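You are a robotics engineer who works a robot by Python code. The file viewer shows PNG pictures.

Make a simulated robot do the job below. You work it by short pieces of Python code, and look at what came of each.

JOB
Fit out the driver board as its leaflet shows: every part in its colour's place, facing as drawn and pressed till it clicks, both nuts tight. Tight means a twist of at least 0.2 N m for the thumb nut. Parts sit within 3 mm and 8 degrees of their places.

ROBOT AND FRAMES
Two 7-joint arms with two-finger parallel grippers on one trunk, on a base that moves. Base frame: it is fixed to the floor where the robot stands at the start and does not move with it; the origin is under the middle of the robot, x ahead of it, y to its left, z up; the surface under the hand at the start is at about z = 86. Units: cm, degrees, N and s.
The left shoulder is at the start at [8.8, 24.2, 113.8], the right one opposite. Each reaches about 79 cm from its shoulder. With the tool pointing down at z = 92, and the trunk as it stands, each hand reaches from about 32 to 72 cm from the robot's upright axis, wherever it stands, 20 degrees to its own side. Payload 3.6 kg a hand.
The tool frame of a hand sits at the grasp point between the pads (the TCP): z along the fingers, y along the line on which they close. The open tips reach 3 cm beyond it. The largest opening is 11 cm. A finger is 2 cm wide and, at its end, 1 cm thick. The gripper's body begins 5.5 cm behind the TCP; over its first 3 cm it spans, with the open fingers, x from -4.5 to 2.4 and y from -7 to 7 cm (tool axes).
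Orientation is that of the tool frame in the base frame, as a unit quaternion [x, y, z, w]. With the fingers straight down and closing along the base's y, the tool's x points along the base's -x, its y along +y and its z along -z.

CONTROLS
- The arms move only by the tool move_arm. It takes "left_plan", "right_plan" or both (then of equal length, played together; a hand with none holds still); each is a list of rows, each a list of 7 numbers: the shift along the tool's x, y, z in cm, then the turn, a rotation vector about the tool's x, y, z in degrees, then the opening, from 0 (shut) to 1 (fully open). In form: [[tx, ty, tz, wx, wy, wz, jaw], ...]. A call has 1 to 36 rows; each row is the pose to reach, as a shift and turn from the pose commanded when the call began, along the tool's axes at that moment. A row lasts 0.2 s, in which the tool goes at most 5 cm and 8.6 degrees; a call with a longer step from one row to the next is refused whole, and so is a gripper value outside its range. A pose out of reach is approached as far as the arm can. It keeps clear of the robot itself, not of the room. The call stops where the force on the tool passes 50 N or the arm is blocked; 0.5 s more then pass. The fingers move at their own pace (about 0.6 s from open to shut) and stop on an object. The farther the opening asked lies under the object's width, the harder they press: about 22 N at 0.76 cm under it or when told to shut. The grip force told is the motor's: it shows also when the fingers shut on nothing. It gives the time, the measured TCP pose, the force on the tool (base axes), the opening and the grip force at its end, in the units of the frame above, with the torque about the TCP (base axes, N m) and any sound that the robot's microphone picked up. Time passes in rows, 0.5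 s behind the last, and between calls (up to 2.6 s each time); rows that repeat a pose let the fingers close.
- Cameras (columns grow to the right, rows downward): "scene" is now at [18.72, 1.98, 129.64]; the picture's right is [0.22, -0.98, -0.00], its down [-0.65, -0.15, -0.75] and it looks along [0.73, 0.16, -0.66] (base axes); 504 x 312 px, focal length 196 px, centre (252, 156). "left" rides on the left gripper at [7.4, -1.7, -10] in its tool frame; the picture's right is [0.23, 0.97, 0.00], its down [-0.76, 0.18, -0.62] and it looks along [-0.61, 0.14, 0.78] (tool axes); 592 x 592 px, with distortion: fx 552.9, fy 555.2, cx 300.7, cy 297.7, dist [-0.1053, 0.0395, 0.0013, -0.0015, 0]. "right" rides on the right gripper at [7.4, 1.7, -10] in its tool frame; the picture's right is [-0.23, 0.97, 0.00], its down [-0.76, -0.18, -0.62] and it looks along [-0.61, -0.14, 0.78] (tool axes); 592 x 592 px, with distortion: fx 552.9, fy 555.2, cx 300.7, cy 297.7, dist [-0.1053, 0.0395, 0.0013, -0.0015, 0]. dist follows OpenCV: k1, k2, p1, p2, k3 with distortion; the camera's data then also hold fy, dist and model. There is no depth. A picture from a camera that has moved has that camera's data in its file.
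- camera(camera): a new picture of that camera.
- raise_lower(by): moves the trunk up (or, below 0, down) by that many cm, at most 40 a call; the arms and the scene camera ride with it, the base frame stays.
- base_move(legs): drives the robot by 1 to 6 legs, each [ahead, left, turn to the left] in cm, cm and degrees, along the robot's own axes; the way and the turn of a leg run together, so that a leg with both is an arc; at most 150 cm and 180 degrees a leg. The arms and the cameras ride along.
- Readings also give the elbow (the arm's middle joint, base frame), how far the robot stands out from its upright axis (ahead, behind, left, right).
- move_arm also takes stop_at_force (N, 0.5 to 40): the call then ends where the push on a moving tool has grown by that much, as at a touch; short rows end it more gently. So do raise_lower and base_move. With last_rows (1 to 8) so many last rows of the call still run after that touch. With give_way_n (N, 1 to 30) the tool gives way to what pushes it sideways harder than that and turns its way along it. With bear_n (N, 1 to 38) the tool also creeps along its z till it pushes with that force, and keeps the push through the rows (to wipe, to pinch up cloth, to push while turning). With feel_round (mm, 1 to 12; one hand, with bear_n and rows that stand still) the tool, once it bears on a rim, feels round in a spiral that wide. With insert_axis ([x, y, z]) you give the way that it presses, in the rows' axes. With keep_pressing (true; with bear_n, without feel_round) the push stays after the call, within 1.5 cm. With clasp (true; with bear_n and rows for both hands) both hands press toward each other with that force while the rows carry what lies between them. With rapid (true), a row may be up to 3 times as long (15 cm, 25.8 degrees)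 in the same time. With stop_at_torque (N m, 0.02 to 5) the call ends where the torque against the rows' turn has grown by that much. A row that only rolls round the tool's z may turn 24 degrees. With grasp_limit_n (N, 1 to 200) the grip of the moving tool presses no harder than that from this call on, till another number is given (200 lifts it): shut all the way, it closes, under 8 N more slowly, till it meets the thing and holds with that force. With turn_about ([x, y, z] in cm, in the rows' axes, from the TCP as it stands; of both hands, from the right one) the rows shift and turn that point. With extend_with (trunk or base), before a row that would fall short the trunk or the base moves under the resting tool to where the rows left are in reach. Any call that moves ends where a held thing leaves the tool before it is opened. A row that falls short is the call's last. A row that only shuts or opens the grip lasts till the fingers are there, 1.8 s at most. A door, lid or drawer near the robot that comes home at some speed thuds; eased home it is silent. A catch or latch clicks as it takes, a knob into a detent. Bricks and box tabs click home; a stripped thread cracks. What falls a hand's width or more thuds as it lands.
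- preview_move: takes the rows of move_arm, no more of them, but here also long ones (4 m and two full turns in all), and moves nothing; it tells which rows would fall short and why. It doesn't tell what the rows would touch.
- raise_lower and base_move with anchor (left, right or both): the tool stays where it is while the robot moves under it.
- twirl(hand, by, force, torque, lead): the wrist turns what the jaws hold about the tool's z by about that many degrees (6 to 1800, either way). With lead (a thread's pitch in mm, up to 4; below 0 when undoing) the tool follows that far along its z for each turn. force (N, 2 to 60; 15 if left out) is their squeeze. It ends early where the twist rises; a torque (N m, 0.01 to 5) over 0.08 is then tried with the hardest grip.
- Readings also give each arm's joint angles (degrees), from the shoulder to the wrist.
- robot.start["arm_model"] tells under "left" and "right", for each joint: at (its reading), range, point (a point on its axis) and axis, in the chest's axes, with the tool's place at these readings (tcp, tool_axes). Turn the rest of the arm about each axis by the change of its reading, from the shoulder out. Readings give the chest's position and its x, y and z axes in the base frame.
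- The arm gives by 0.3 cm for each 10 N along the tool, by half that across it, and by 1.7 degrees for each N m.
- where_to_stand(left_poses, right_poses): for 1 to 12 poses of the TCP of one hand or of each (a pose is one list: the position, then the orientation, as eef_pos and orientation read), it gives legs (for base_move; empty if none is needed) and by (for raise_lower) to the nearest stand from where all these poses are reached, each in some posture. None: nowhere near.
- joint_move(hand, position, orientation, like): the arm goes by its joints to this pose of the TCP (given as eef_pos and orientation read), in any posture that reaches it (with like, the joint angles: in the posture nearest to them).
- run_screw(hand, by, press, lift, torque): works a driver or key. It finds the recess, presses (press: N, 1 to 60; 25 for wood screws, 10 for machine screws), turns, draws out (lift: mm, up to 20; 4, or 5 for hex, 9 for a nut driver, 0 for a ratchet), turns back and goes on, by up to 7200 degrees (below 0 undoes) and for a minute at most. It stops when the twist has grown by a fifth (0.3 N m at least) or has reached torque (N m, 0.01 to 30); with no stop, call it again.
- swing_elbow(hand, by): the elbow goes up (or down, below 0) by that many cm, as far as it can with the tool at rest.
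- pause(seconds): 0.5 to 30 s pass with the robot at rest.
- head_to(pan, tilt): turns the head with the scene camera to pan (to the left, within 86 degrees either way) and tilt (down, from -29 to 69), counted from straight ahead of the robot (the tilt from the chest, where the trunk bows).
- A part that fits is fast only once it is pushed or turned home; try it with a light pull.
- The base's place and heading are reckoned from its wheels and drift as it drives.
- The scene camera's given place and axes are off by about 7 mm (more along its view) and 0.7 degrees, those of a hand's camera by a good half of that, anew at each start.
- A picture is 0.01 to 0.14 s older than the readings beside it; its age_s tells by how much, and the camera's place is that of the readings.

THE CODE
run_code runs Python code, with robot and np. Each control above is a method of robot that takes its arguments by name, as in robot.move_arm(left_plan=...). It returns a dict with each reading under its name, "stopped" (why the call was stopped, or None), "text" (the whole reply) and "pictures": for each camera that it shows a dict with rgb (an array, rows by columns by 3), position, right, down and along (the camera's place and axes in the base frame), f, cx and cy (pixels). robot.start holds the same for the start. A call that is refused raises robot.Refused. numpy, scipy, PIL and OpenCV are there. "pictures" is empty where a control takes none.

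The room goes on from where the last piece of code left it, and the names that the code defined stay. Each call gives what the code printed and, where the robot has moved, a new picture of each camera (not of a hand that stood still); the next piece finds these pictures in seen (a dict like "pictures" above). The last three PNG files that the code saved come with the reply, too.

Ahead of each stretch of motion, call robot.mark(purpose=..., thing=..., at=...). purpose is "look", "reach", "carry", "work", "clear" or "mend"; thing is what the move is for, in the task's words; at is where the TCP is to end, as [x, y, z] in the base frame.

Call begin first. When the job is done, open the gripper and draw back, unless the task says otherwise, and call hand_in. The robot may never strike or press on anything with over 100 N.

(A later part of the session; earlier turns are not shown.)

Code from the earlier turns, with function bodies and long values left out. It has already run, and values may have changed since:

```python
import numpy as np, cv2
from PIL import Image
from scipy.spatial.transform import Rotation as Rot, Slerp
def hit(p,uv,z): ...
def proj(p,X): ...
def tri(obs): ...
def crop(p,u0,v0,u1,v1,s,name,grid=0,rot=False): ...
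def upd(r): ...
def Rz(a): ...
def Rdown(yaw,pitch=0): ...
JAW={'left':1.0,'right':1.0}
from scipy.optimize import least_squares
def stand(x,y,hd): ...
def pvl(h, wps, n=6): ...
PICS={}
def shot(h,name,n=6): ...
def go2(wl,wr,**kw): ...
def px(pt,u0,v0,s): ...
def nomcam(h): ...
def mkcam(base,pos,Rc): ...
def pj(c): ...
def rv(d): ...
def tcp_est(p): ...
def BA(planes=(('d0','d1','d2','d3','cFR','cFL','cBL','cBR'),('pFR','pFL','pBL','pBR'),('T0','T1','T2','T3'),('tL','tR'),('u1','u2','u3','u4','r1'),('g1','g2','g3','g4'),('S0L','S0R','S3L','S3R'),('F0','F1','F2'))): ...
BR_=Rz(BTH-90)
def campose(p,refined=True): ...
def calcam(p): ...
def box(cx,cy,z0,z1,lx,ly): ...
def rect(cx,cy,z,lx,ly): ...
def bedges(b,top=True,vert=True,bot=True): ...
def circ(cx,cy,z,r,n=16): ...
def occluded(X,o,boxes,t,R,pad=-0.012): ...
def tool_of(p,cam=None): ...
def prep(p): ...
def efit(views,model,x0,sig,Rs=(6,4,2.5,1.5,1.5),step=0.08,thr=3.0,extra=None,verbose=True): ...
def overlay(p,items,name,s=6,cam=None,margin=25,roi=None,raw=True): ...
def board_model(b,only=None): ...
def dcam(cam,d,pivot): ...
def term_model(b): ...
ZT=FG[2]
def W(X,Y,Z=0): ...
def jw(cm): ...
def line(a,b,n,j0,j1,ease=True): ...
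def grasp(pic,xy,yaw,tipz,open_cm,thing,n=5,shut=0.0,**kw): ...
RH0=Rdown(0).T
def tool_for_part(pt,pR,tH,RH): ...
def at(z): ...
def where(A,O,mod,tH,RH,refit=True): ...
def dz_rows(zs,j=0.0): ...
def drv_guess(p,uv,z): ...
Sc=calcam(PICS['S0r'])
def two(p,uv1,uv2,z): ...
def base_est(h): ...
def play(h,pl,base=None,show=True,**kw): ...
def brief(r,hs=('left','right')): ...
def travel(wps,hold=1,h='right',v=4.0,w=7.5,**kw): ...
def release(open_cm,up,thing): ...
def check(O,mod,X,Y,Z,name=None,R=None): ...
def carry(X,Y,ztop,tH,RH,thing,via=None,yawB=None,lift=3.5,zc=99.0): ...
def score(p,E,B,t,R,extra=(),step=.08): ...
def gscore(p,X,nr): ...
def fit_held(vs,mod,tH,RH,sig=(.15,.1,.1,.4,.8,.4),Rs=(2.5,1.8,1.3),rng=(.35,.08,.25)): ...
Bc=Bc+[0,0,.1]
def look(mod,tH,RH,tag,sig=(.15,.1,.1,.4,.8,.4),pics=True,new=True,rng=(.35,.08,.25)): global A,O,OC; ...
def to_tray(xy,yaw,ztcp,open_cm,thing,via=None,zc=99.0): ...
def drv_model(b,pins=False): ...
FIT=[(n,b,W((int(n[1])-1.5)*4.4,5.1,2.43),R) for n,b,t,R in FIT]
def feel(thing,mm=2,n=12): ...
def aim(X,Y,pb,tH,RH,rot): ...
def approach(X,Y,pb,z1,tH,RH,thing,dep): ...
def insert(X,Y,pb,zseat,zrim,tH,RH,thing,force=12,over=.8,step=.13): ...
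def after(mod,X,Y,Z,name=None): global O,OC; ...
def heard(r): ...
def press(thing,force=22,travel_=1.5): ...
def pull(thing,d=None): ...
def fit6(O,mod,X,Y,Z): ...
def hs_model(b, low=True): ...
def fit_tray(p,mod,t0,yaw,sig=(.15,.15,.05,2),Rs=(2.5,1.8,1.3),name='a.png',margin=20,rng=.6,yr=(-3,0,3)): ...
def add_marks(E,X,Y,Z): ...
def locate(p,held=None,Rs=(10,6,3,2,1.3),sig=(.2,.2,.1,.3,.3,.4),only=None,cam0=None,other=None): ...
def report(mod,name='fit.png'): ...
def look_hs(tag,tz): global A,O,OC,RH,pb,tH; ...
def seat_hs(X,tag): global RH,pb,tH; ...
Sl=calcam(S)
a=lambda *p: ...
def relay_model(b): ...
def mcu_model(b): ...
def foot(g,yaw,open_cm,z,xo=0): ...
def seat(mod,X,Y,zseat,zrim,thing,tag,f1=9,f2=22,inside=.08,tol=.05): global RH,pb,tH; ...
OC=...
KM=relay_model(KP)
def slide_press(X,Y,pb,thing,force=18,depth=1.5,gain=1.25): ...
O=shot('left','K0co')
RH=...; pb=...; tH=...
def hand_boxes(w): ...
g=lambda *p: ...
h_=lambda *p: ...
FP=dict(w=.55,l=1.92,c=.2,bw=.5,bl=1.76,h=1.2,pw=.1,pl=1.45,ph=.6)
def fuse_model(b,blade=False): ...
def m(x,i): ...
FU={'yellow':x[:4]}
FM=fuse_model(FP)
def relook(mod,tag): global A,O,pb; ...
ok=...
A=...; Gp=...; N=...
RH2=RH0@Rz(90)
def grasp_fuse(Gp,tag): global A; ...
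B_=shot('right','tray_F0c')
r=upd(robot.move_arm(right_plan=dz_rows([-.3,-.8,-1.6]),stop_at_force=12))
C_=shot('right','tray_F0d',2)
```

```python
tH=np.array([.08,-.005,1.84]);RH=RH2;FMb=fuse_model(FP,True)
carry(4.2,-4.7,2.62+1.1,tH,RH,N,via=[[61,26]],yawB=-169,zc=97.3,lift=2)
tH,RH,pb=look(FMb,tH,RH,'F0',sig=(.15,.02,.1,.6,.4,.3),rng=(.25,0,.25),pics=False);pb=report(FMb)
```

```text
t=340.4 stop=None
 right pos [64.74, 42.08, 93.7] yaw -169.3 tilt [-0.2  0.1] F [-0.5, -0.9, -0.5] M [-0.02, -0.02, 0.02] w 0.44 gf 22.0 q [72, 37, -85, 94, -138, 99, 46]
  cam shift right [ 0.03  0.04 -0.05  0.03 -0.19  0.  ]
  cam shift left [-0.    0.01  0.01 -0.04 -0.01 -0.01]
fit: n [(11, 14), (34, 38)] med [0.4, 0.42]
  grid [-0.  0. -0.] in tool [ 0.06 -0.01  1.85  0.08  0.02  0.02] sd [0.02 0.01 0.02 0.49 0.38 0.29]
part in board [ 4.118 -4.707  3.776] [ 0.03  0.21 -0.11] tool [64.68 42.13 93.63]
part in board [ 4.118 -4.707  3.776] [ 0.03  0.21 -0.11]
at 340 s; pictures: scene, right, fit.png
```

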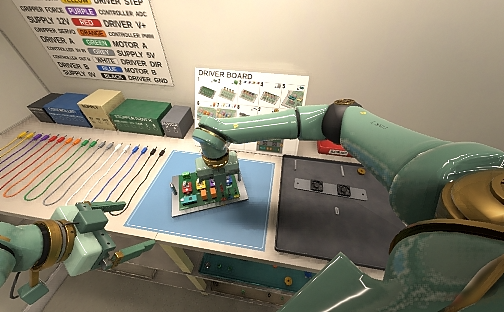

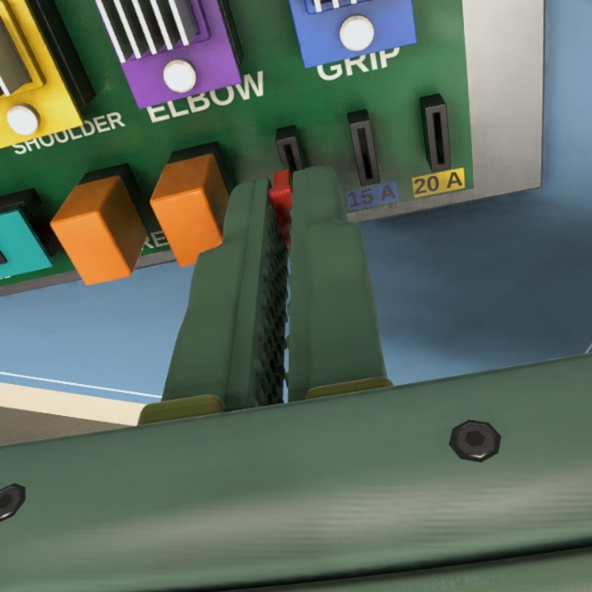

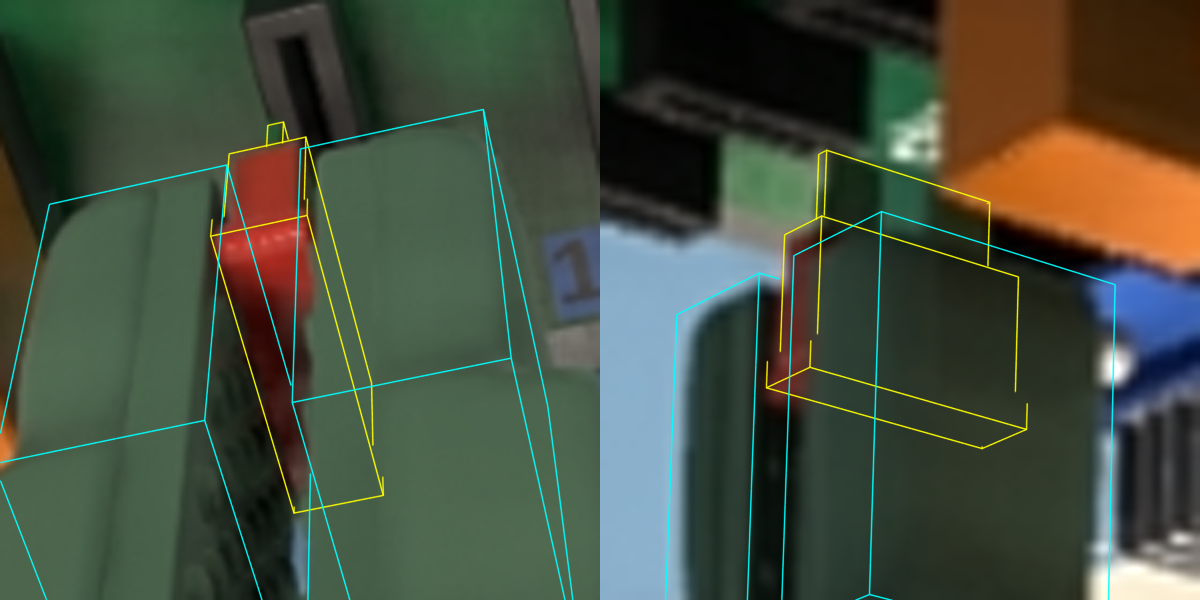

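```python
ims=[]
for p,roi in ((A,(262,160,302,210)),(C_,(262,155,302,205))):
    q=dict(p);crop(q,*roi,12,'t.png',grid=5);ims.append(np.array(Image.open('t.png')))
t,R=tool_of(A);u,v=proj(calcam(O),t+R@tH-[0,0,.8]).round().astype(int)
q=dict(O);q['rgb']=(255*(O['rgb']/255.)**.6).astype('u1');crop(q,u-22,v-25,u+18,v+25,12,'t.png',grid=5);ims.append(np.array(Image.open('t.png')));print(u-22,v-25)
Image.fromarray(np.concatenate(ims,1)).save('a.png')
import os;os.remove('t.png')
```

```text
211 163
at 340 s; pictures: a.png
```

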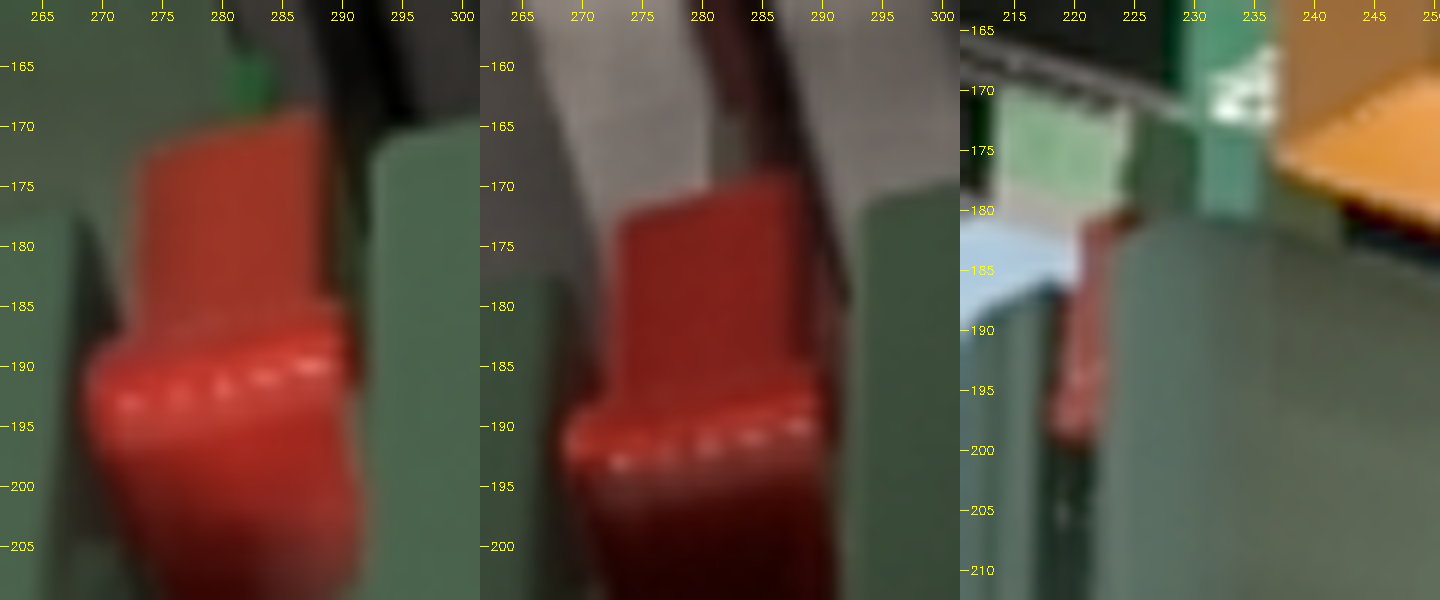

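```python
t,R=tool_of(A);Ac,Oc=calcam(A),calcam(O)
def f(x,show=False):
    T=lambda X:t+R@(x[:3]+RH2@np.array(X));h,bl,pl_,ph=x[3:]
    e=[proj(Ac,T([0,bl/2,-h]))-(280.4,170.3),proj(Ac,T([0,.95,0]))-(279.8,191.3),proj(Ac,T([0,pl_/2,-h-ph]))-(282.2,164.3),
       proj(Oc,T([.21,-bl/2,-h]))-(220.8,181.2),proj(Oc,T([-.21,-bl/2,-h]))-(223.8,180.0),proj(Oc,T([.275,-.95,0]))-(218.0,198.7),proj(Oc,T([0,-pl_/2,-h-ph]))-(224.5,171.8)]
    if show: print(np.round(e,1).tolist())
    return np.r_[np.ravel(e)/.5,(x[3:]-[1.2,1.72,1.45,.6])/[.05,.04,.08,.08]]
s=least_squares(f,np.r_[tH,1.2,1.72,1.45,.6]);f(s.x,True);print(s.x.round(3))
tH=s.x[:3];RH=RH2;FP.update(h=round(s.x[3],2),bl=round(s.x[4],2),pl=round(s.x[5],2),ph=round(s.x[6],2),bw=.43);FM=fuse_model(FP);FMb=fuse_model(FP,True)
pb=report(FMb)
```

```text
[[0.5, 0.2], [-1.1, -0.4], [0.6, 0.0], [-0.5, 0.2], [0.1, -0.4], [0.2, 0.1], [-0.4, 0.2]]
[ 0.057 -0.009  1.715  1.24   1.744  1.469  0.652]
part in board [ 4.118 -4.706  3.915] [ 0.01  0.14 -0.09]
at 340 s; pictures: fit.png
```

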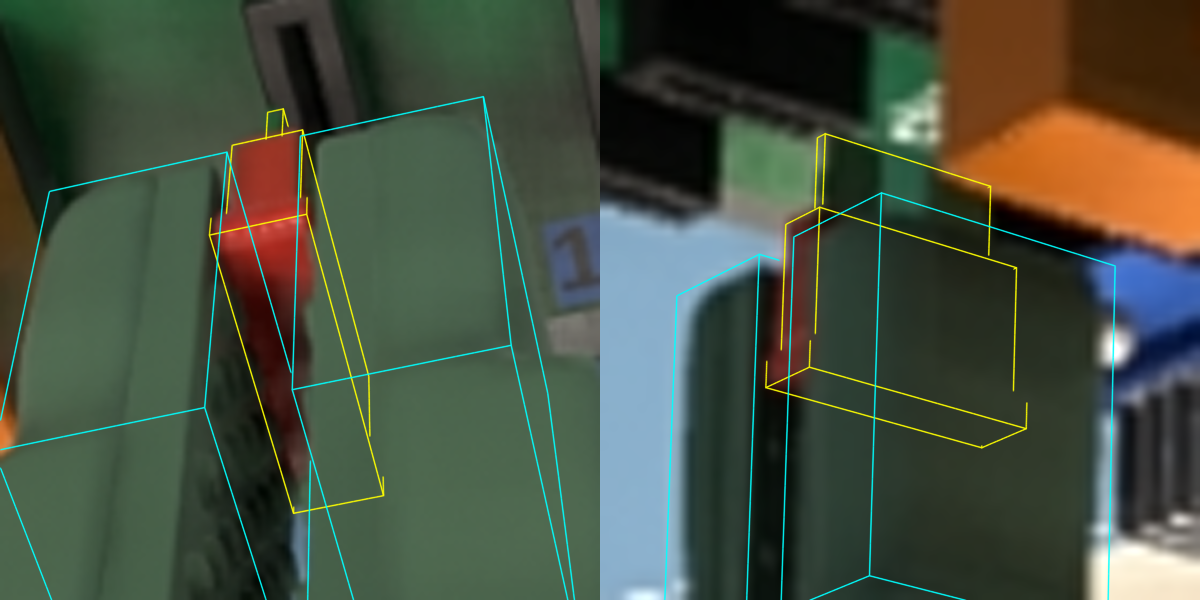

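```python
def seat2(mod,X,Y,zseat,zrim,thing,tag,f1=10,f2=18):
    ok,z=insert(X,Y,pb,zseat,zrim,tH,RH,thing,force=f1)
    if not ok:
        relook(mod,tag+'b')
        if pb[2]<zrim-.12: ok=press(thing,f2,1.3)
        elif np.abs(pb[:2]-[X,Y]).max()<.2: ok=slide_press(X,Y,pb,thing,force=f2,depth=1.3)
    return ok
ok=seat2(FM,4.2,-4.7,2.12,2.74,N,'F0')
relook(FM,'F0c');print(ok);pb=report(FMb)
```

```text
t=343.2 stop=stopped in row 12 (right hand): the force on the tool changed by as much as was asked; the commanded pose now 
 right pos [64.73, 42.09, 92.25] yaw -169.3 tilt [-0.1  0.2] F [-1.8, 0.0, -0.3] M [-0.04, 0.0, -0.02] w 0.44 gf 22.1 q [70, 37, -85, 93, -139, 97, 46]
  origin height now about 2.46 (seat 2.12, rim 2.74)
  cam shift right [ 0.   -0.07 -0.13  0.17 -0.21 -0.04]
  part in board [ 4.209 -4.713  2.365] [ 0.1   0.29 -0.19]
t=345.6 stop=stopped in row 8 (right hand): the force on the tool changed by as much as was asked; the commanded pose now l
 right pos [64.69, 42.13, 91.97] yaw -169.4 tilt [0.1 0.5] F [-0.5, 1.0, 2.0] M [0.05, 0.0, 0.01] w 0.44 gf 22.1 q [69, 37, -85, 93, -139, 96, 47]
 heard: snap
  cam shift right [ 0.02 -0.09 -0.08  0.19 -0.25  0.02]
  part in board [ 4.185 -4.708  2.122] [ 0.43  0.64 -0.14]
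True
part in board [ 4.185 -4.708  2.122] [ 0.43  0.64 -0.14]
at 346 s; pictures: scene, right, fit.png
```

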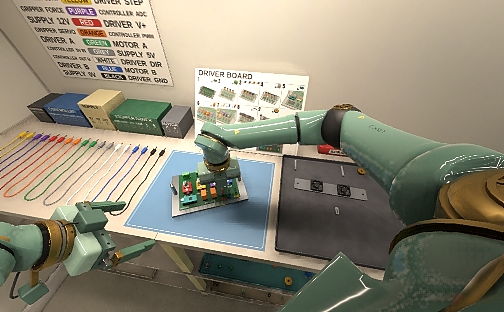

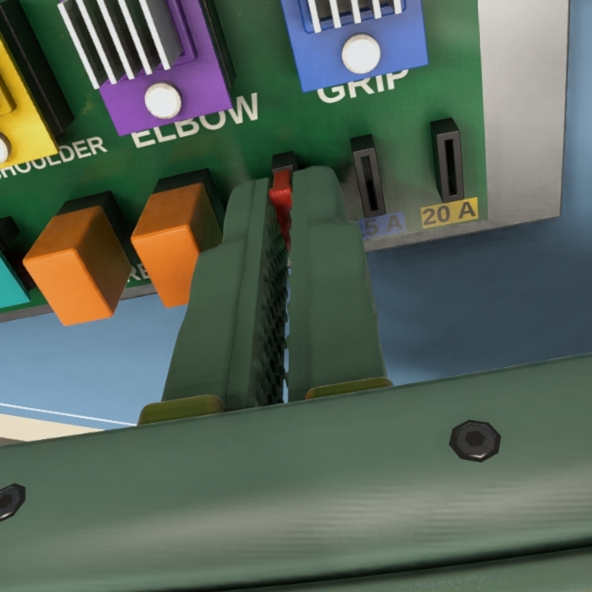

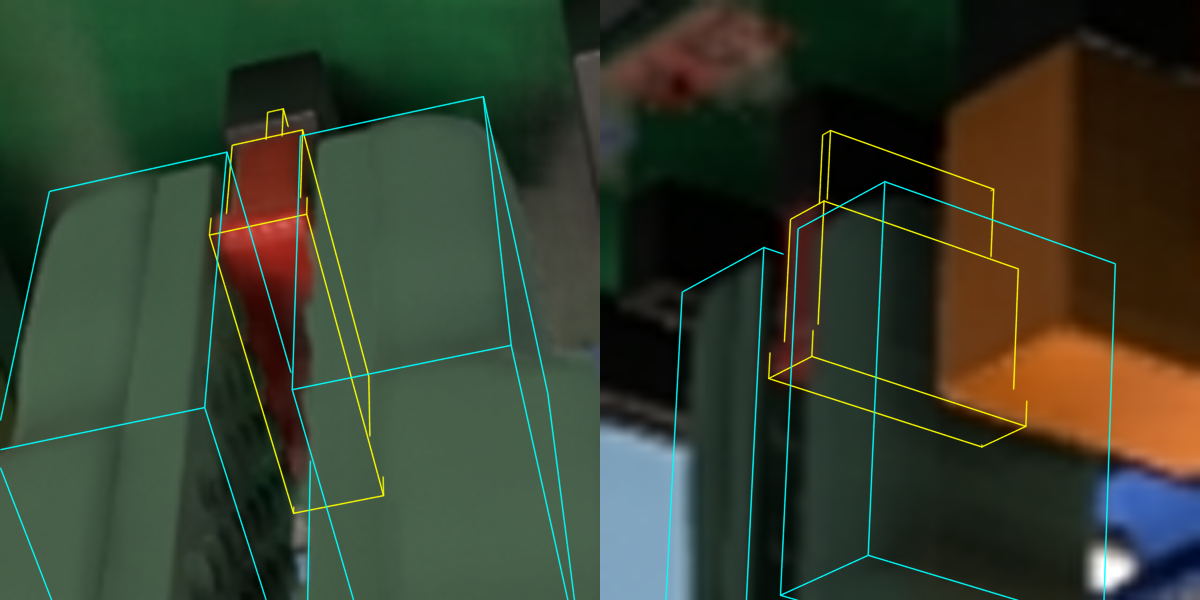

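```python
def fetch_fuse(col,X,tag):
    global A,O,tH,RH,pb,N,Gp
    N=col+' fuse';d=FU[col]
    to_tray(d[:2],d[3]-90,93.8,2.6,N,via=[[61,26],[59,-2]],zc=97)
    A=shot('right','tray_'+tag);Gp=fit_tray(A,FM,np.r_[d[:2],88.58],d[3],name=None,rng=.5)
    assert np.linalg.norm(Gp[:2]-d[:2])<.35
    r=grasp_fuse(Gp,'tray_b'+tag);assert .35<r['right_width']<.6 and np.linalg.norm(r['right_mean force'])<6
    tH=np.array([.08,-.009,r['right_eef_pos'][2]-88.62]);RH=RH2
    carry(X,-4.7,2.74+1.1,tH,RH,N,via=[[59,-2],[61,26]],yawB=-169,zc=97.3,lift=5)
    A=shot('right',tag+'a');O=shot('left',tag+'o');t,R=tool_of(A);locate(A,(FM[1],t+R@tH,R@RH));t,R=tool_of(A)
    locate(O,(FM[1],t+R@tH,R@RH),cam0=OC,Rs=(3,1.5),sig=(.05,)*3+(.1,)*3,other=(hand_boxes(A['w']),t,R))
    w=A['w'];A['w']=.8
    tH,RH=fit_held([A,O],FMb,tH,RH,sig=(.1,.015,.08,.4,.2,.2),rng=(.25,0,.25));A['w']=w;pb=report(FMb)
if pull(N):
    FIT.append(('F0',FM[1],W(4.2,-4.7,2.12),BR_))
    release(1.1,4.5,N)
    after(FM,4.2,-4.7,2.12)
    fetch_fuse('blue',6.3,'F1')
```

```text
pull from 2.0 [0.04, 2.61, -1.44] rose 0.00 None
  cam shift left [ 0.   -0.01 -0.01  0.01  0.01  0.  ]
fit: n [(69, 69)] med [0.32]
  seat z [2.107] [0.012]
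t=352.0 stop=None
 right pos [50.57, -15.63, 93.71] yaw 166.8 tilt [-0.  -0.1] F [0.8, 0.0, 0.6] M [0.0, -0.04, 0.01] w 2.56 gf 0.1 q [66, 127, -113, 108, -98, 47, 6]
fit: n [(88, 108)] med [0.53]
  tray pose [  50.27  -15.61   88.58 -106.8 ] grid [ 6.26 -0.02 -0.02 -3.  ]
fit: n [(101, 111)] med [0.43]
  tray pose [  50.15  -15.53   88.54 -106.61] grid [ 5.09 -0.1   0.1   0.  ]
  shift [-0.15 -0.08  0.64]
t=354.7 stop=None
 right pos [50.19, -15.58, 90.44] yaw 163.2 tilt [-0.2  0. ] F [-0.05, -0.16, 1.06] M [0.01, -0.02, 0.04] w 0.48 gf 21.8 q [69, 123, -120, 105, -99, 43, 12]
t=358.9 stop=None
 right pos [64.66, 40.18, 93.75] yaw -169.2 tilt [0.3 0. ] F [-0.7, -0.8, -0.1] M [0.0, -0.03, 0.0] w 0.48 gf 22.2 q [70, 40, -84, 98, -140, 99, 46]
  cam shift right [ 0.04 -0.   -0.12  0.18 -0.21  0.  ]
  cam shift left [-0.01 -0.01  0.02  0.02 -0.02  0.01]
fit: n [(66, 76), (42, 44)] med [0.44, 0.38]
  grid [0.1  0.   0.05] in tool [ 0.19 -0.01  1.88 -0.25 -0.04  0.01] sd [0.01 0.01 0.02 0.28 0.19 0.19]
part in board [ 5.995 -4.952  3.743] [ 0.49 -0.13  0.04]
at 359 s; pictures: scene, right, fit.png
```

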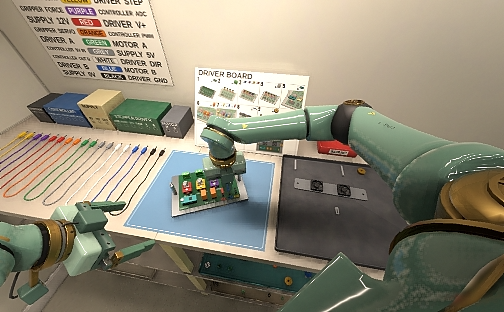

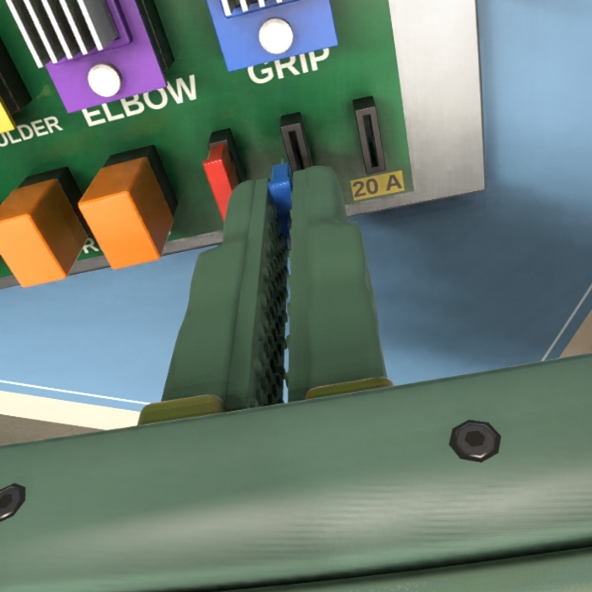

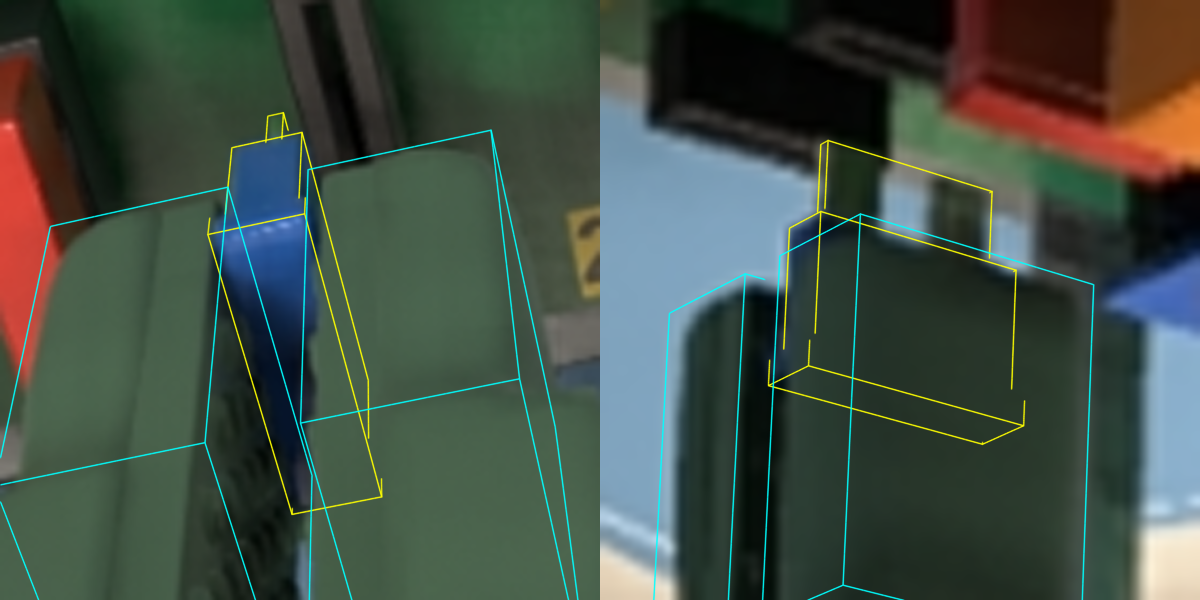

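```python
def fetch_fuse(col,X,tag):
    global A,O,tH,RH,pb,N,Gp
    N=col+' fuse';d=FU[col]
    to_tray(d[:2],d[3]-90,93.8,2.6,N,via=[[61,26],[58,-3]],zc=97)
    A=shot('right','tray_'+tag);Gp=fit_tray(A,FM,np.r_[d[:2],88.58],d[3],name=None,rng=.5,yr=(0,),sig=(.15,.15,.05,.4))
    assert np.linalg.norm(Gp[:2]-d[:2])<.35
    r=grasp_fuse(Gp,'tray_b'+tag);assert .35<r['right_width']<.6 and np.linalg.norm(r['right_mean force'])<6
    tH=np.array([.12,-.009,r['right_eef_pos'][2]-88.6]);RH=RH2
    carry(X,-4.7,2.74+1.1,tH,RH,N,via=[[58,-3],[61,24]],yawB=-169,zc=97.3,lift=5)
    A=shot('right',tag+'a');O=shot('left',tag+'o');t,R=tool_of(A);locate(A,(FM[1],t+R@tH,R@RH));t,R=tool_of(A)
    locate(O,(FM[1],t+R@tH,R@RH),cam0=OC,Rs=(3,1.5),sig=(.05,)*3+(.1,)*3,other=(hand_boxes(A['w']),t,R))
    w=A['w'];A['w']=.8
    tH,RH=fit_held([A,O],FMb,tH,RH,sig=(.1,.015,.08,.4,.2,.2),rng=(.25,0,.25));A['w']=w;pb=report(FMb)
ok=seat2(FM,6.3,-4.7,2.12,2.74,N,'F1',f1=14)
if ok and pull(N):
    FIT.append(('F1',FM[1],W(6.3,-4.7,2.12),BR_))
    release(1.05,4.5,N)
    after(FM,6.3,-4.7,2.12)
    fetch_fuse('yellow',8.4,'F2')
```

```text
t=362.7 stop=stopped in row 16 (right hand): the force on the tool changed by as much as was asked; the commanded pose now 
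 right pos [65.08, 40.02, 92.08] yaw -169.3 tilt [0. 0.] F [-2.8, -1.1, 1.2] M [-0.01, 0.09, -0.01] w 0.48 gf 22.2 q [69, 40, -84, 96, -140, 97, 45]
 heard: snap
  origin height now about 2.07 (seat 2.12, rim 2.74)
  pull from 1.2 [-1.02, 2.15, -2.79] rose 0.02 None
  cam shift left [-0.02  0.01  0.   -0.01  0.02 -0.01]
fit: n [(85, 87)] med [0.11]
  seat z [2.082] [0.01]
t=370.0 stop=None
 right pos [48.83, -22.08, 93.88] yaw 165.4 tilt [-0.2 -0.3] F [0.1, 1.6, 0.5] M [0.0, -0.01, 0.01] w 2.58 gf 0.1 q [68, 128, -116, 97, -87, 49, -11]
fit: n [(88, 110)] med [0.39]
  tray pose [  48.55  -21.97   88.56 -104.74] grid [ 6.75 -0.02 -0.06  0.  ]
fit: n [(101, 111)] med [0.25]
  tray pose [  48.63  -21.9    88.54 -104.8 ] grid [6.02 0.06 0.1  0.  ]
  shift [-0.01 -0.    0.41]
t=372.8 stop=None
 right pos [48.46, -21.9, 90.6] yaw 165.4 tilt [-0.3  0.3] F [-0.2, 0.01, 1.08] M [0.02, -0.03, 0.02] w 0.44 gf 21.5 q [73, 125, -123, 93, -86, 45, -10]
t=377.3 stop=None
 right pos [65.54, 38.09, 93.75] yaw -169.8 tilt [0.2 0.1] F [-0.1, -0.1, -0.1] M [0.04, -0.01, 0.04] w 0.44 gf 22.4 q [68, 44, -81, 99, -141, 100, 43]
  cam shift right [ 0.04 -0.04 -0.11  0.25 -0.19  0.1 ]
  cam shift left [ 0.01 -0.    0.01 -0.01  0.01 -0.  ]
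fit: n [(68, 74), (45, 47)] med [0.32, 0.18]
  grid [ 0.07  0.   -0.1 ] in tool [ 0.2   0.02  1.9   0.02 -0.07 -0.06] sd [0.01 0.01 0.01 0.29 0.18 0.19]
part in board [ 8.313 -4.527  3.777] [ 0.39  0.31 -0.31]
at 377 s; pictures: scene, right, fit.png
```

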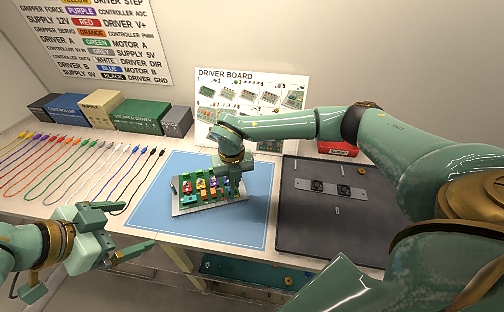

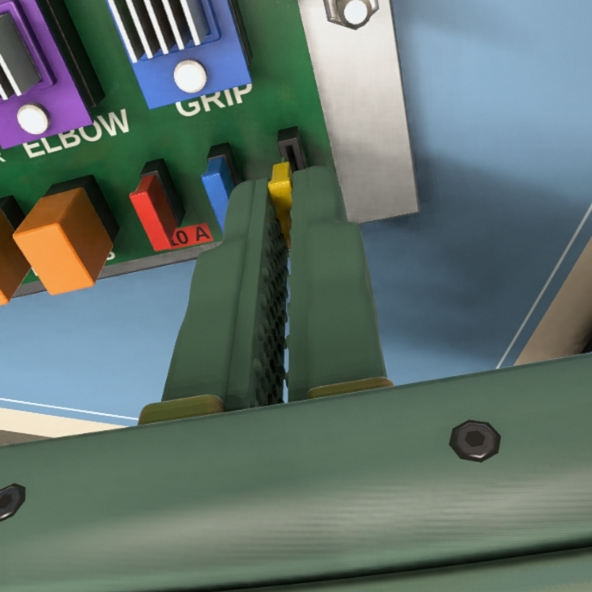

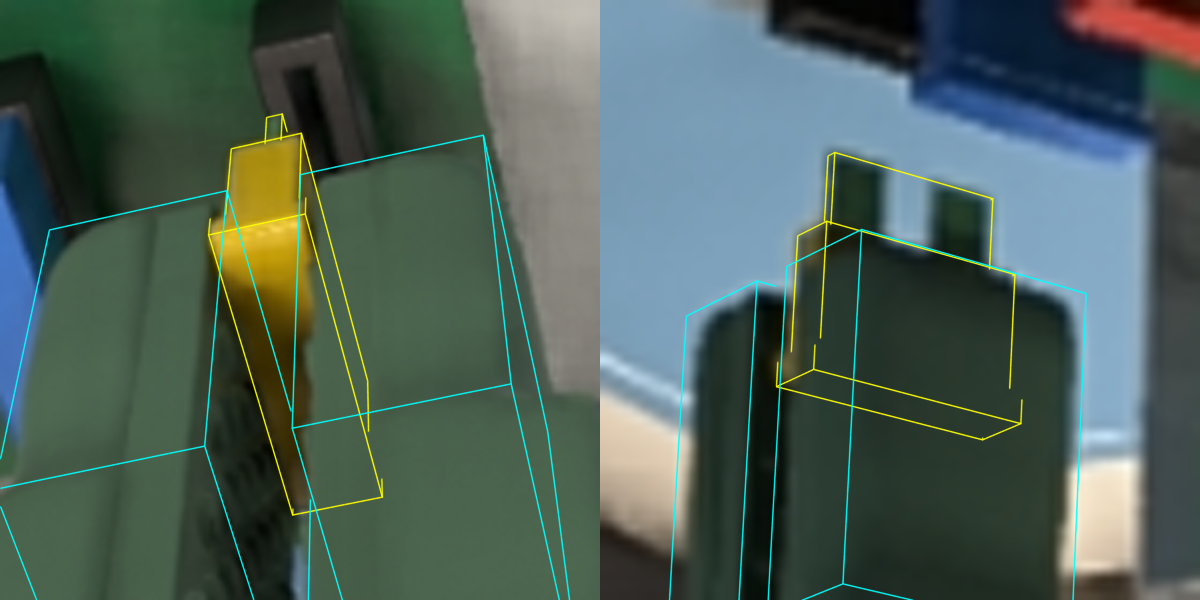

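```python
ims=[cv2.resize(p['rgb'][v:v+hw,u:u+hw],(450,450),interpolation=cv2.INTER_CUBIC) for p,u,v,hw in ((PICS['S0r'],435,180,112),(PICS['S0l'],50,185,112),(PICS['G1a'],0,0,225))]
Image.fromarray(np.concatenate(ims,1)).save('a.png')
ims=[cv2.resize(p['rgb'][v:v+hw,u:u+hw],(450,450),interpolation=cv2.INTER_CUBIC) for p,u,v,hw in ((PICS['tray_K2'],0,300,90),(PICS['S0r'],315,212,45),(PICS['T0a'],0,80,90))]
Image.fromarray(np.concatenate(ims,1)).save('b.png')
```

```text
at 377 s; pictures: a.png, b.png
```

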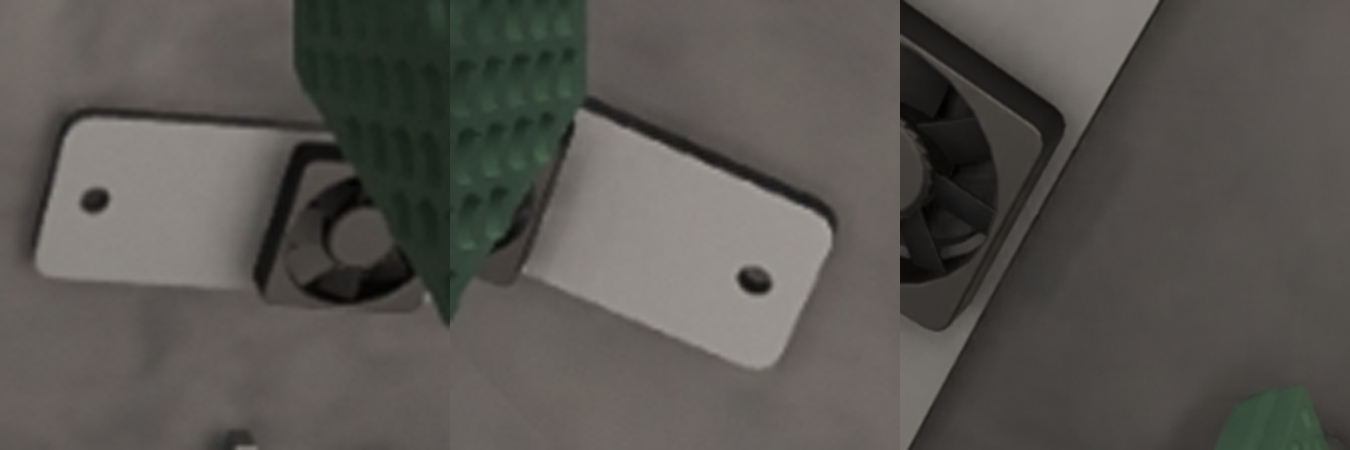

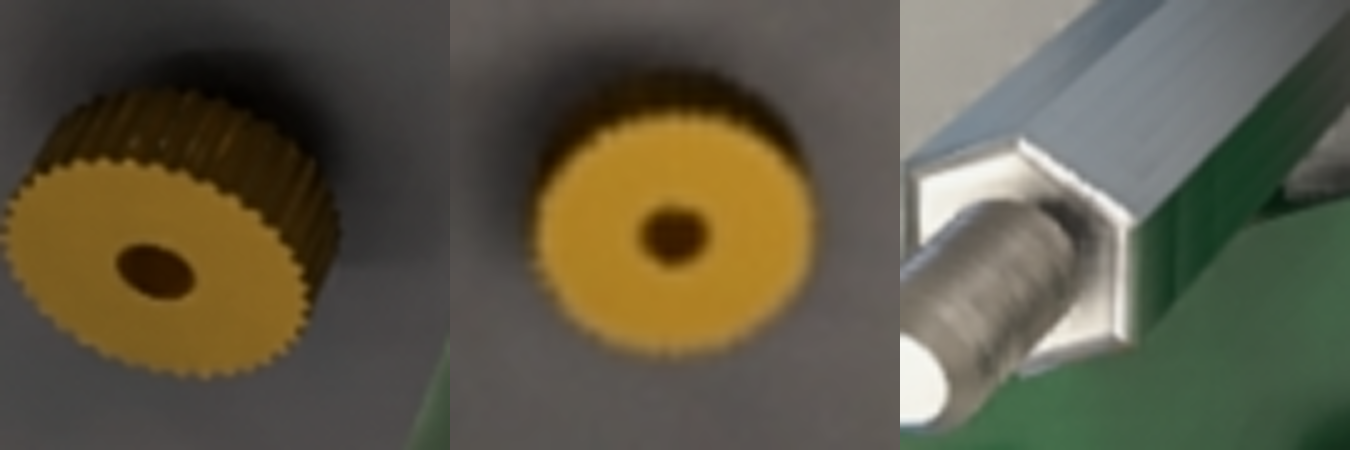

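```python
a=lambda *p:px(p,435,180,450/112);b=lambda *p:px((p[0]-450,p[1]),50,185,450/112)
for z in (87.06,87.2,87.5):
    hR=hit(Sc,a(95,200),z);hL=hit(Sl,b(755,280),z);print(z,hR.round(2),hL.round(2),np.linalg.norm(hR-hL).round(2),((hR+hL)/2).round(2),np.degrees(np.arctan2(*(hR-hL)[1::-1])).round(1))
hR=hit(Sc,a(95,200),87.06);hL=hit(Sl,b(755,280),87.06);cB=(hR+hL)/2;yBr=np.degrees(np.arctan2(*(hR-hL)[1::-1]));Rb=Rz(yBr)
for u in ((200,122),(200,286),(50,190),(79,200),(111,200)): print((Rb.T@(hit(Sc,a(*u),87.06)-cB)).round(2),end='')
print()
print('bottom edge',(Rb.T@(hit(Sc,a(200,112),86.76)-cB)).round(2))
for u in ((306,158),(264,303),(362,238)): print((Rb.T@(hit(Sc,a(*u),88.06)-cB)).round(2),end='')
print()
for u in ((297,142),(253,285)): print((Rb.T@(hit(Sc,a(*u),87.06)-cB)).round(2),end='')
print()
n1,e=tri([(calcam(PICS['tray_K2']),px((155,271),0,300,5)),(Sc,px((674-450,236),315,212,10))]);print('nut',n1,e)
print('nut dia',np.linalg.norm(np.subtract(*hit(Sc,[px((534-450,236),315,212,10),px((817-450,236),315,212,10)],n1[2]))),'hole',np.linalg.norm(np.subtract(*hit(Sc,[px((639-450,236),315,212,10),px((710-450,236),315,212,10)],n1[2]))))
n2=hit(Sc,px((1171,1103),170,70,4.5),n1[2]);print(n2)
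O=PICS['F2o'];Oc=calcam(O)
q=dict(O);crop(q,435,110,495,190,9,'a.png',grid=5)
E=[e for s in (-1,1) for z,rr in ((5.25,.3),(3.85,.3),(3.85,.62)) for e in circ(s*10.7,0,z,rr)]
overlay(O,[(E,[],Bc,BR_,(255,0,255))],'b.png',roi=(440,120,490,185),s=10)
```

```text
87.06 [61.52 -4.08 87.06] [67.9  16.54 87.06] 21.6 [64.71  6.23 87.06] -107.2
87.2 [61.43 -4.11 87.2 ] [67.8  16.58 87.2 ] 21.65 [64.61  6.23 87.2 ] -107.1
87.5 [61.22 -4.17 87.5 ] [67.58 16.64 87.5 ] 21.76 [64.4   6.24 87.5 ] -107.0
[ 8.85 -2.24  0.  ][7.64 2.17 0.  ][11.93 -0.18  0.  ][11.18  0.03  0.  ][10.42 -0.03  0.  ]
bottom edge [ 8.79 -2.34 -0.3 ]
[ 6.56 -2.07  1.  ][6.4 1.9 1. ][ 4.57 -0.08  1.  ]
[ 6.42 -1.92  0.  ][6.34 2.04 0.  ]
nut [ 58.97223833 -15.33158612  88.01189555] [array([-0.6,  0. ]), array([-0.2, -0.1])]
nut dia 2.613117525318237 hole 0.6555439938150127
[70.57954722 -7.76964466 88.01189555]
at 377 s; pictures: a.png, b.png
```

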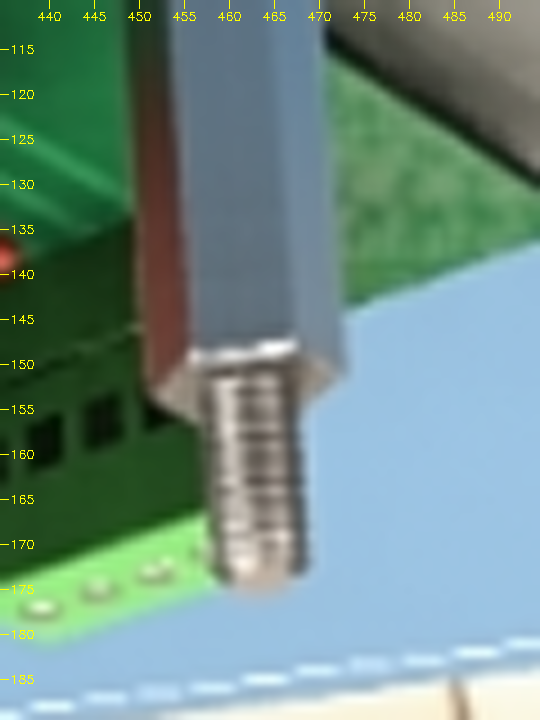

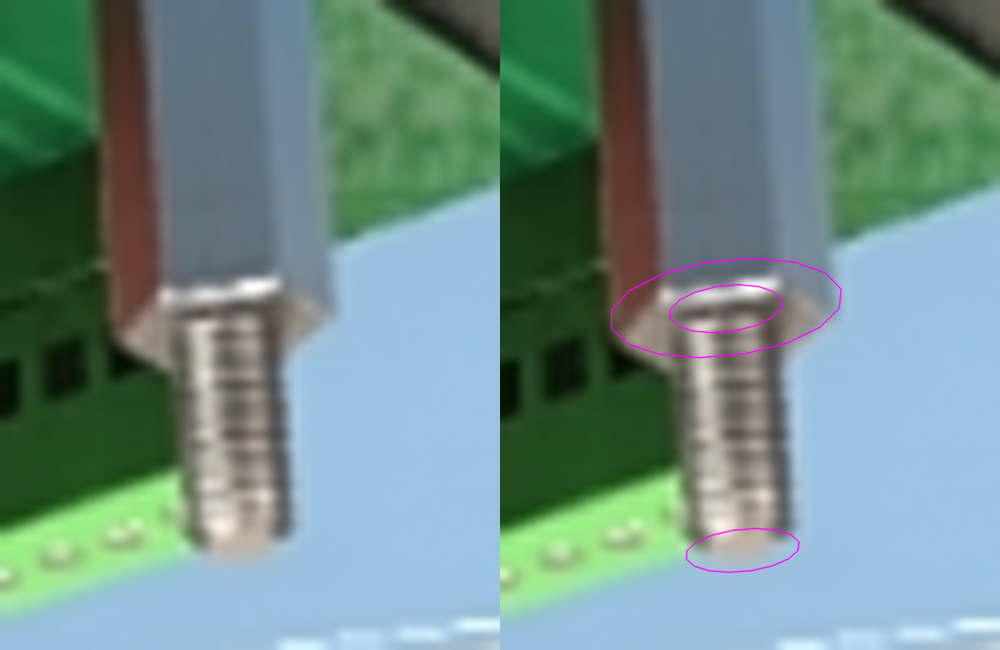

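```python
O=PICS['F2o'];tH[1]=0.0;t,R=tool_of(A);pb=BR_.T@(t+R@tH-Bc)
RP=dict(l=23.8,w=4.4,t=.3,fx=4.4,f=4.0,fh=1.0,hr=.37,fr=1.85,hub=.75)
def brk_model(b):
    B=[box(0,0,-b['t'],0,b['l'],b['w'])];E=[];L=b['l']/2;Wd=b['w']/2
    for s in (-1,1):
        for z in (0,-b['t']):
            for x0,x1 in ((-L+.6,-6.6),(-6.6,-2.2),(-2.2,2.2),(2.2,6.6),(6.6,L-.6)): E.append((np.array([x0,s*Wd,z]),np.array([x1,s*Wd,z])))
            E.append((np.array([s*L,-Wd+.6,z]),np.array([s*L,Wd-.6,z])))
        E+=circ(s*10.7,0,0,b['hr'],12);B.append(box(s*b['fx'],0,0,b['fh'],b['f'],b['f']))
        for z in (0,b['fh']): E+=[(p+(q-p)*.1,q+(p-q)*.1) for p,q in rect(s*b['fx'],0,z,b['f'],b['f'])]
        E+=circ(s*b['fx'],0,b['fh'],b['fr'],28)
    return E,B
RM=brk_model(RP)
ok=seat2(FM,8.4,-4.7,2.12,2.74,N,'F2',f1=14)
if ok and pull(N):
    FIT.append(('F2',FM[1],W(8.4,-4.7,2.12),BR_))
    release(1.05,4.5,N)
    after(FM,8.4,-4.7,2.12)
    N='fan bracket'
    to_tray([64.6,6.25],-106,93.6,6.6,N,via=[[64,24]],zc=97)
    A=shot('right','tray_B');Gp=fit_tray(A,RM,[64.6,6.25,87.06],-106,name=None,rng=.5,yr=(-1.5,0,1.5))
    overlay(A,[(*RM,Gp[:3],Rz(Gp[3]),(255,0,255))],'a.png',roi=(150,0,450,400),s=2.1)
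```

```text
t=381.0 stop=stopped in row 16 (right hand): the force on the tool changed by as much as was asked; the commanded pose now 
 right pos [65.41, 37.81, 92.25] yaw -169.6 tilt [0.4 0.4] F [0.3, 1.2, 1.7] M [0.05, 0.06, 0.02] w 0.44 gf 22.1 q [66, 44, -81, 99, -141, 98, 44]
 heard: snap
  origin height now about 2.28 (seat 2.12, rim 2.74)
  pull from 1.7 [-0.32, 2.62, -2.98] rose 0.01 None
  cam shift left [0.   0.   0.01 0.   0.   0.  ]
fit: n [(82, 86)] med [0.11]
  seat z [2.102] [0.01]
t=387.0 stop=None
 right pos [64.65, 6.27, 93.82] yaw -105.5 tilt [-0.2 -0.1] F [-0.2, 0.1, -0.2] M [0.0, 0.0, 0.0] w 6.58 gf 0.2 q [62, 95, -88, 113, -120, 71, -43]
fit: n [(773, 799)] med [0.23]
  tray pose [  64.63    6.27   87.17 -106.89] grid [ 4.15  0.02 -0.06 -1.5 ]
at 387 s; pictures: scene, right, a.png
```

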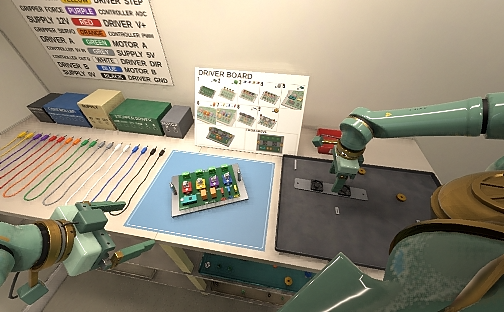

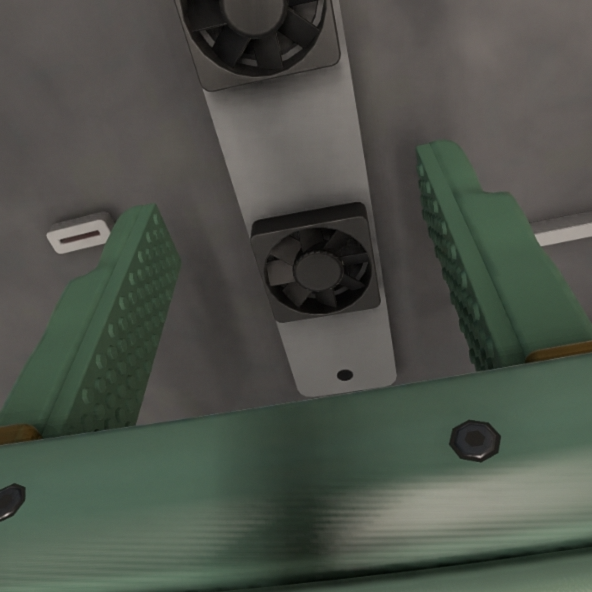

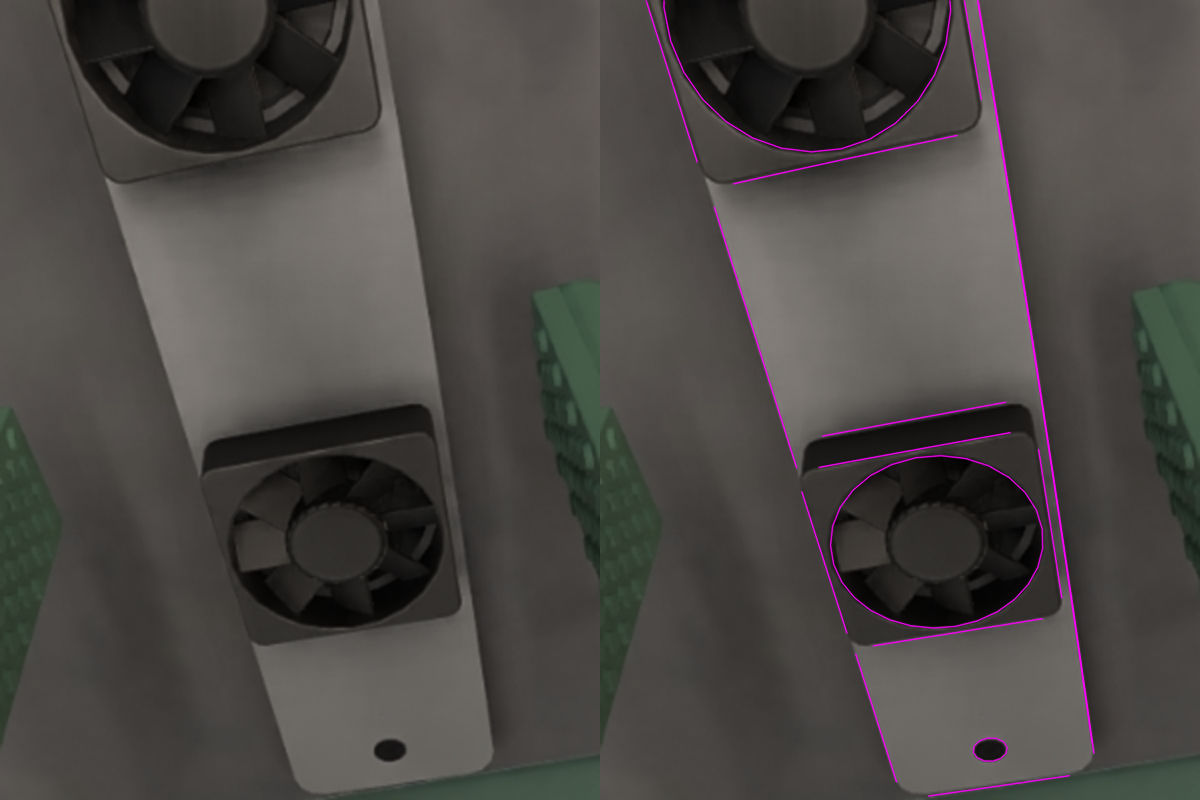

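```python
RP.update(t=.4);RM=brk_model(RP)
cur=tool_of(A);Rg=Rdown(Gp[3]);tgt=np.r_[Gp[:2],86.76+ZT]
robot.mark(purpose='reach',thing=N,at=[float(v) for v in tgt])
pl=line(cur,(tgt+[0,0,.55],Rg),5,JAW['right'],jw(5.6))+[(tgt+[0,0,z],Rg,jw(5.6)) for z in np.arange(.43,-.6,-.12)]
r=play('right',pl,cur,stop_at_force=3)
if r['stopped']:
    r=upd(robot.move_arm(right_plan=[[0,0,-.05,0,0,0,jw(5.6)],[0,0,-.05,0,0,0,0],[0,0,-.05,0,0,0,0]]));JAW['right']=0;brief(r,('right',))
    A=shot('right','tray_Bb');t,R=tool_of(A)
    def m(x,i): return (*RM,t+R@x[:3],R@rv(x[3:])@RH0,None)
    x,sd=efit([A],m,[0,0,ZT-.36,0,0,0],[.2,.1,.15,1,1,1],Rs=(8,5,3,2,1.3));print(x.round(2),sd.round(2))
    tH,RH=x[:3],rv(x[3:])@RH0
    overlay(A,[(*RM,t+R@tH,R@RH,(255,0,255))],'a.png',roi=(150,0,450,420),s=1.8)
```

```text
t=390.6 stop=stopped in row 12 (right hand): the force on the tool changed by as much as was asked; the commanded pose now 
 right pos [64.8, 6.33, 89.41] yaw -107.2 tilt [-0.  -0.3] F [-0.2, 0.2, 1.0] M [0.02, 0.03, 0.0] w 5.68 gf 0.1 q [58, 90, -91, 109, -121, 64, -38]
t=391.5 stop=None
 right pos [64.78, 6.31, 89.39] yaw -107.2 tilt [ 0.  -0.4] F [-0.22, 0.01, 1.43] M [0.17, -0.05, -0.04] w 4.35 gf 21.8 q [58, 91, -91, 109, -121, 64, -37]
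fit: n [(486, 574)] med [0.28]
[-0.15  0.    2.35 -0.48 -0.93 -0.27] [0.   0.   0.01 0.13 0.08 0.02]
at 392 s; pictures: scene, right, a.png
```

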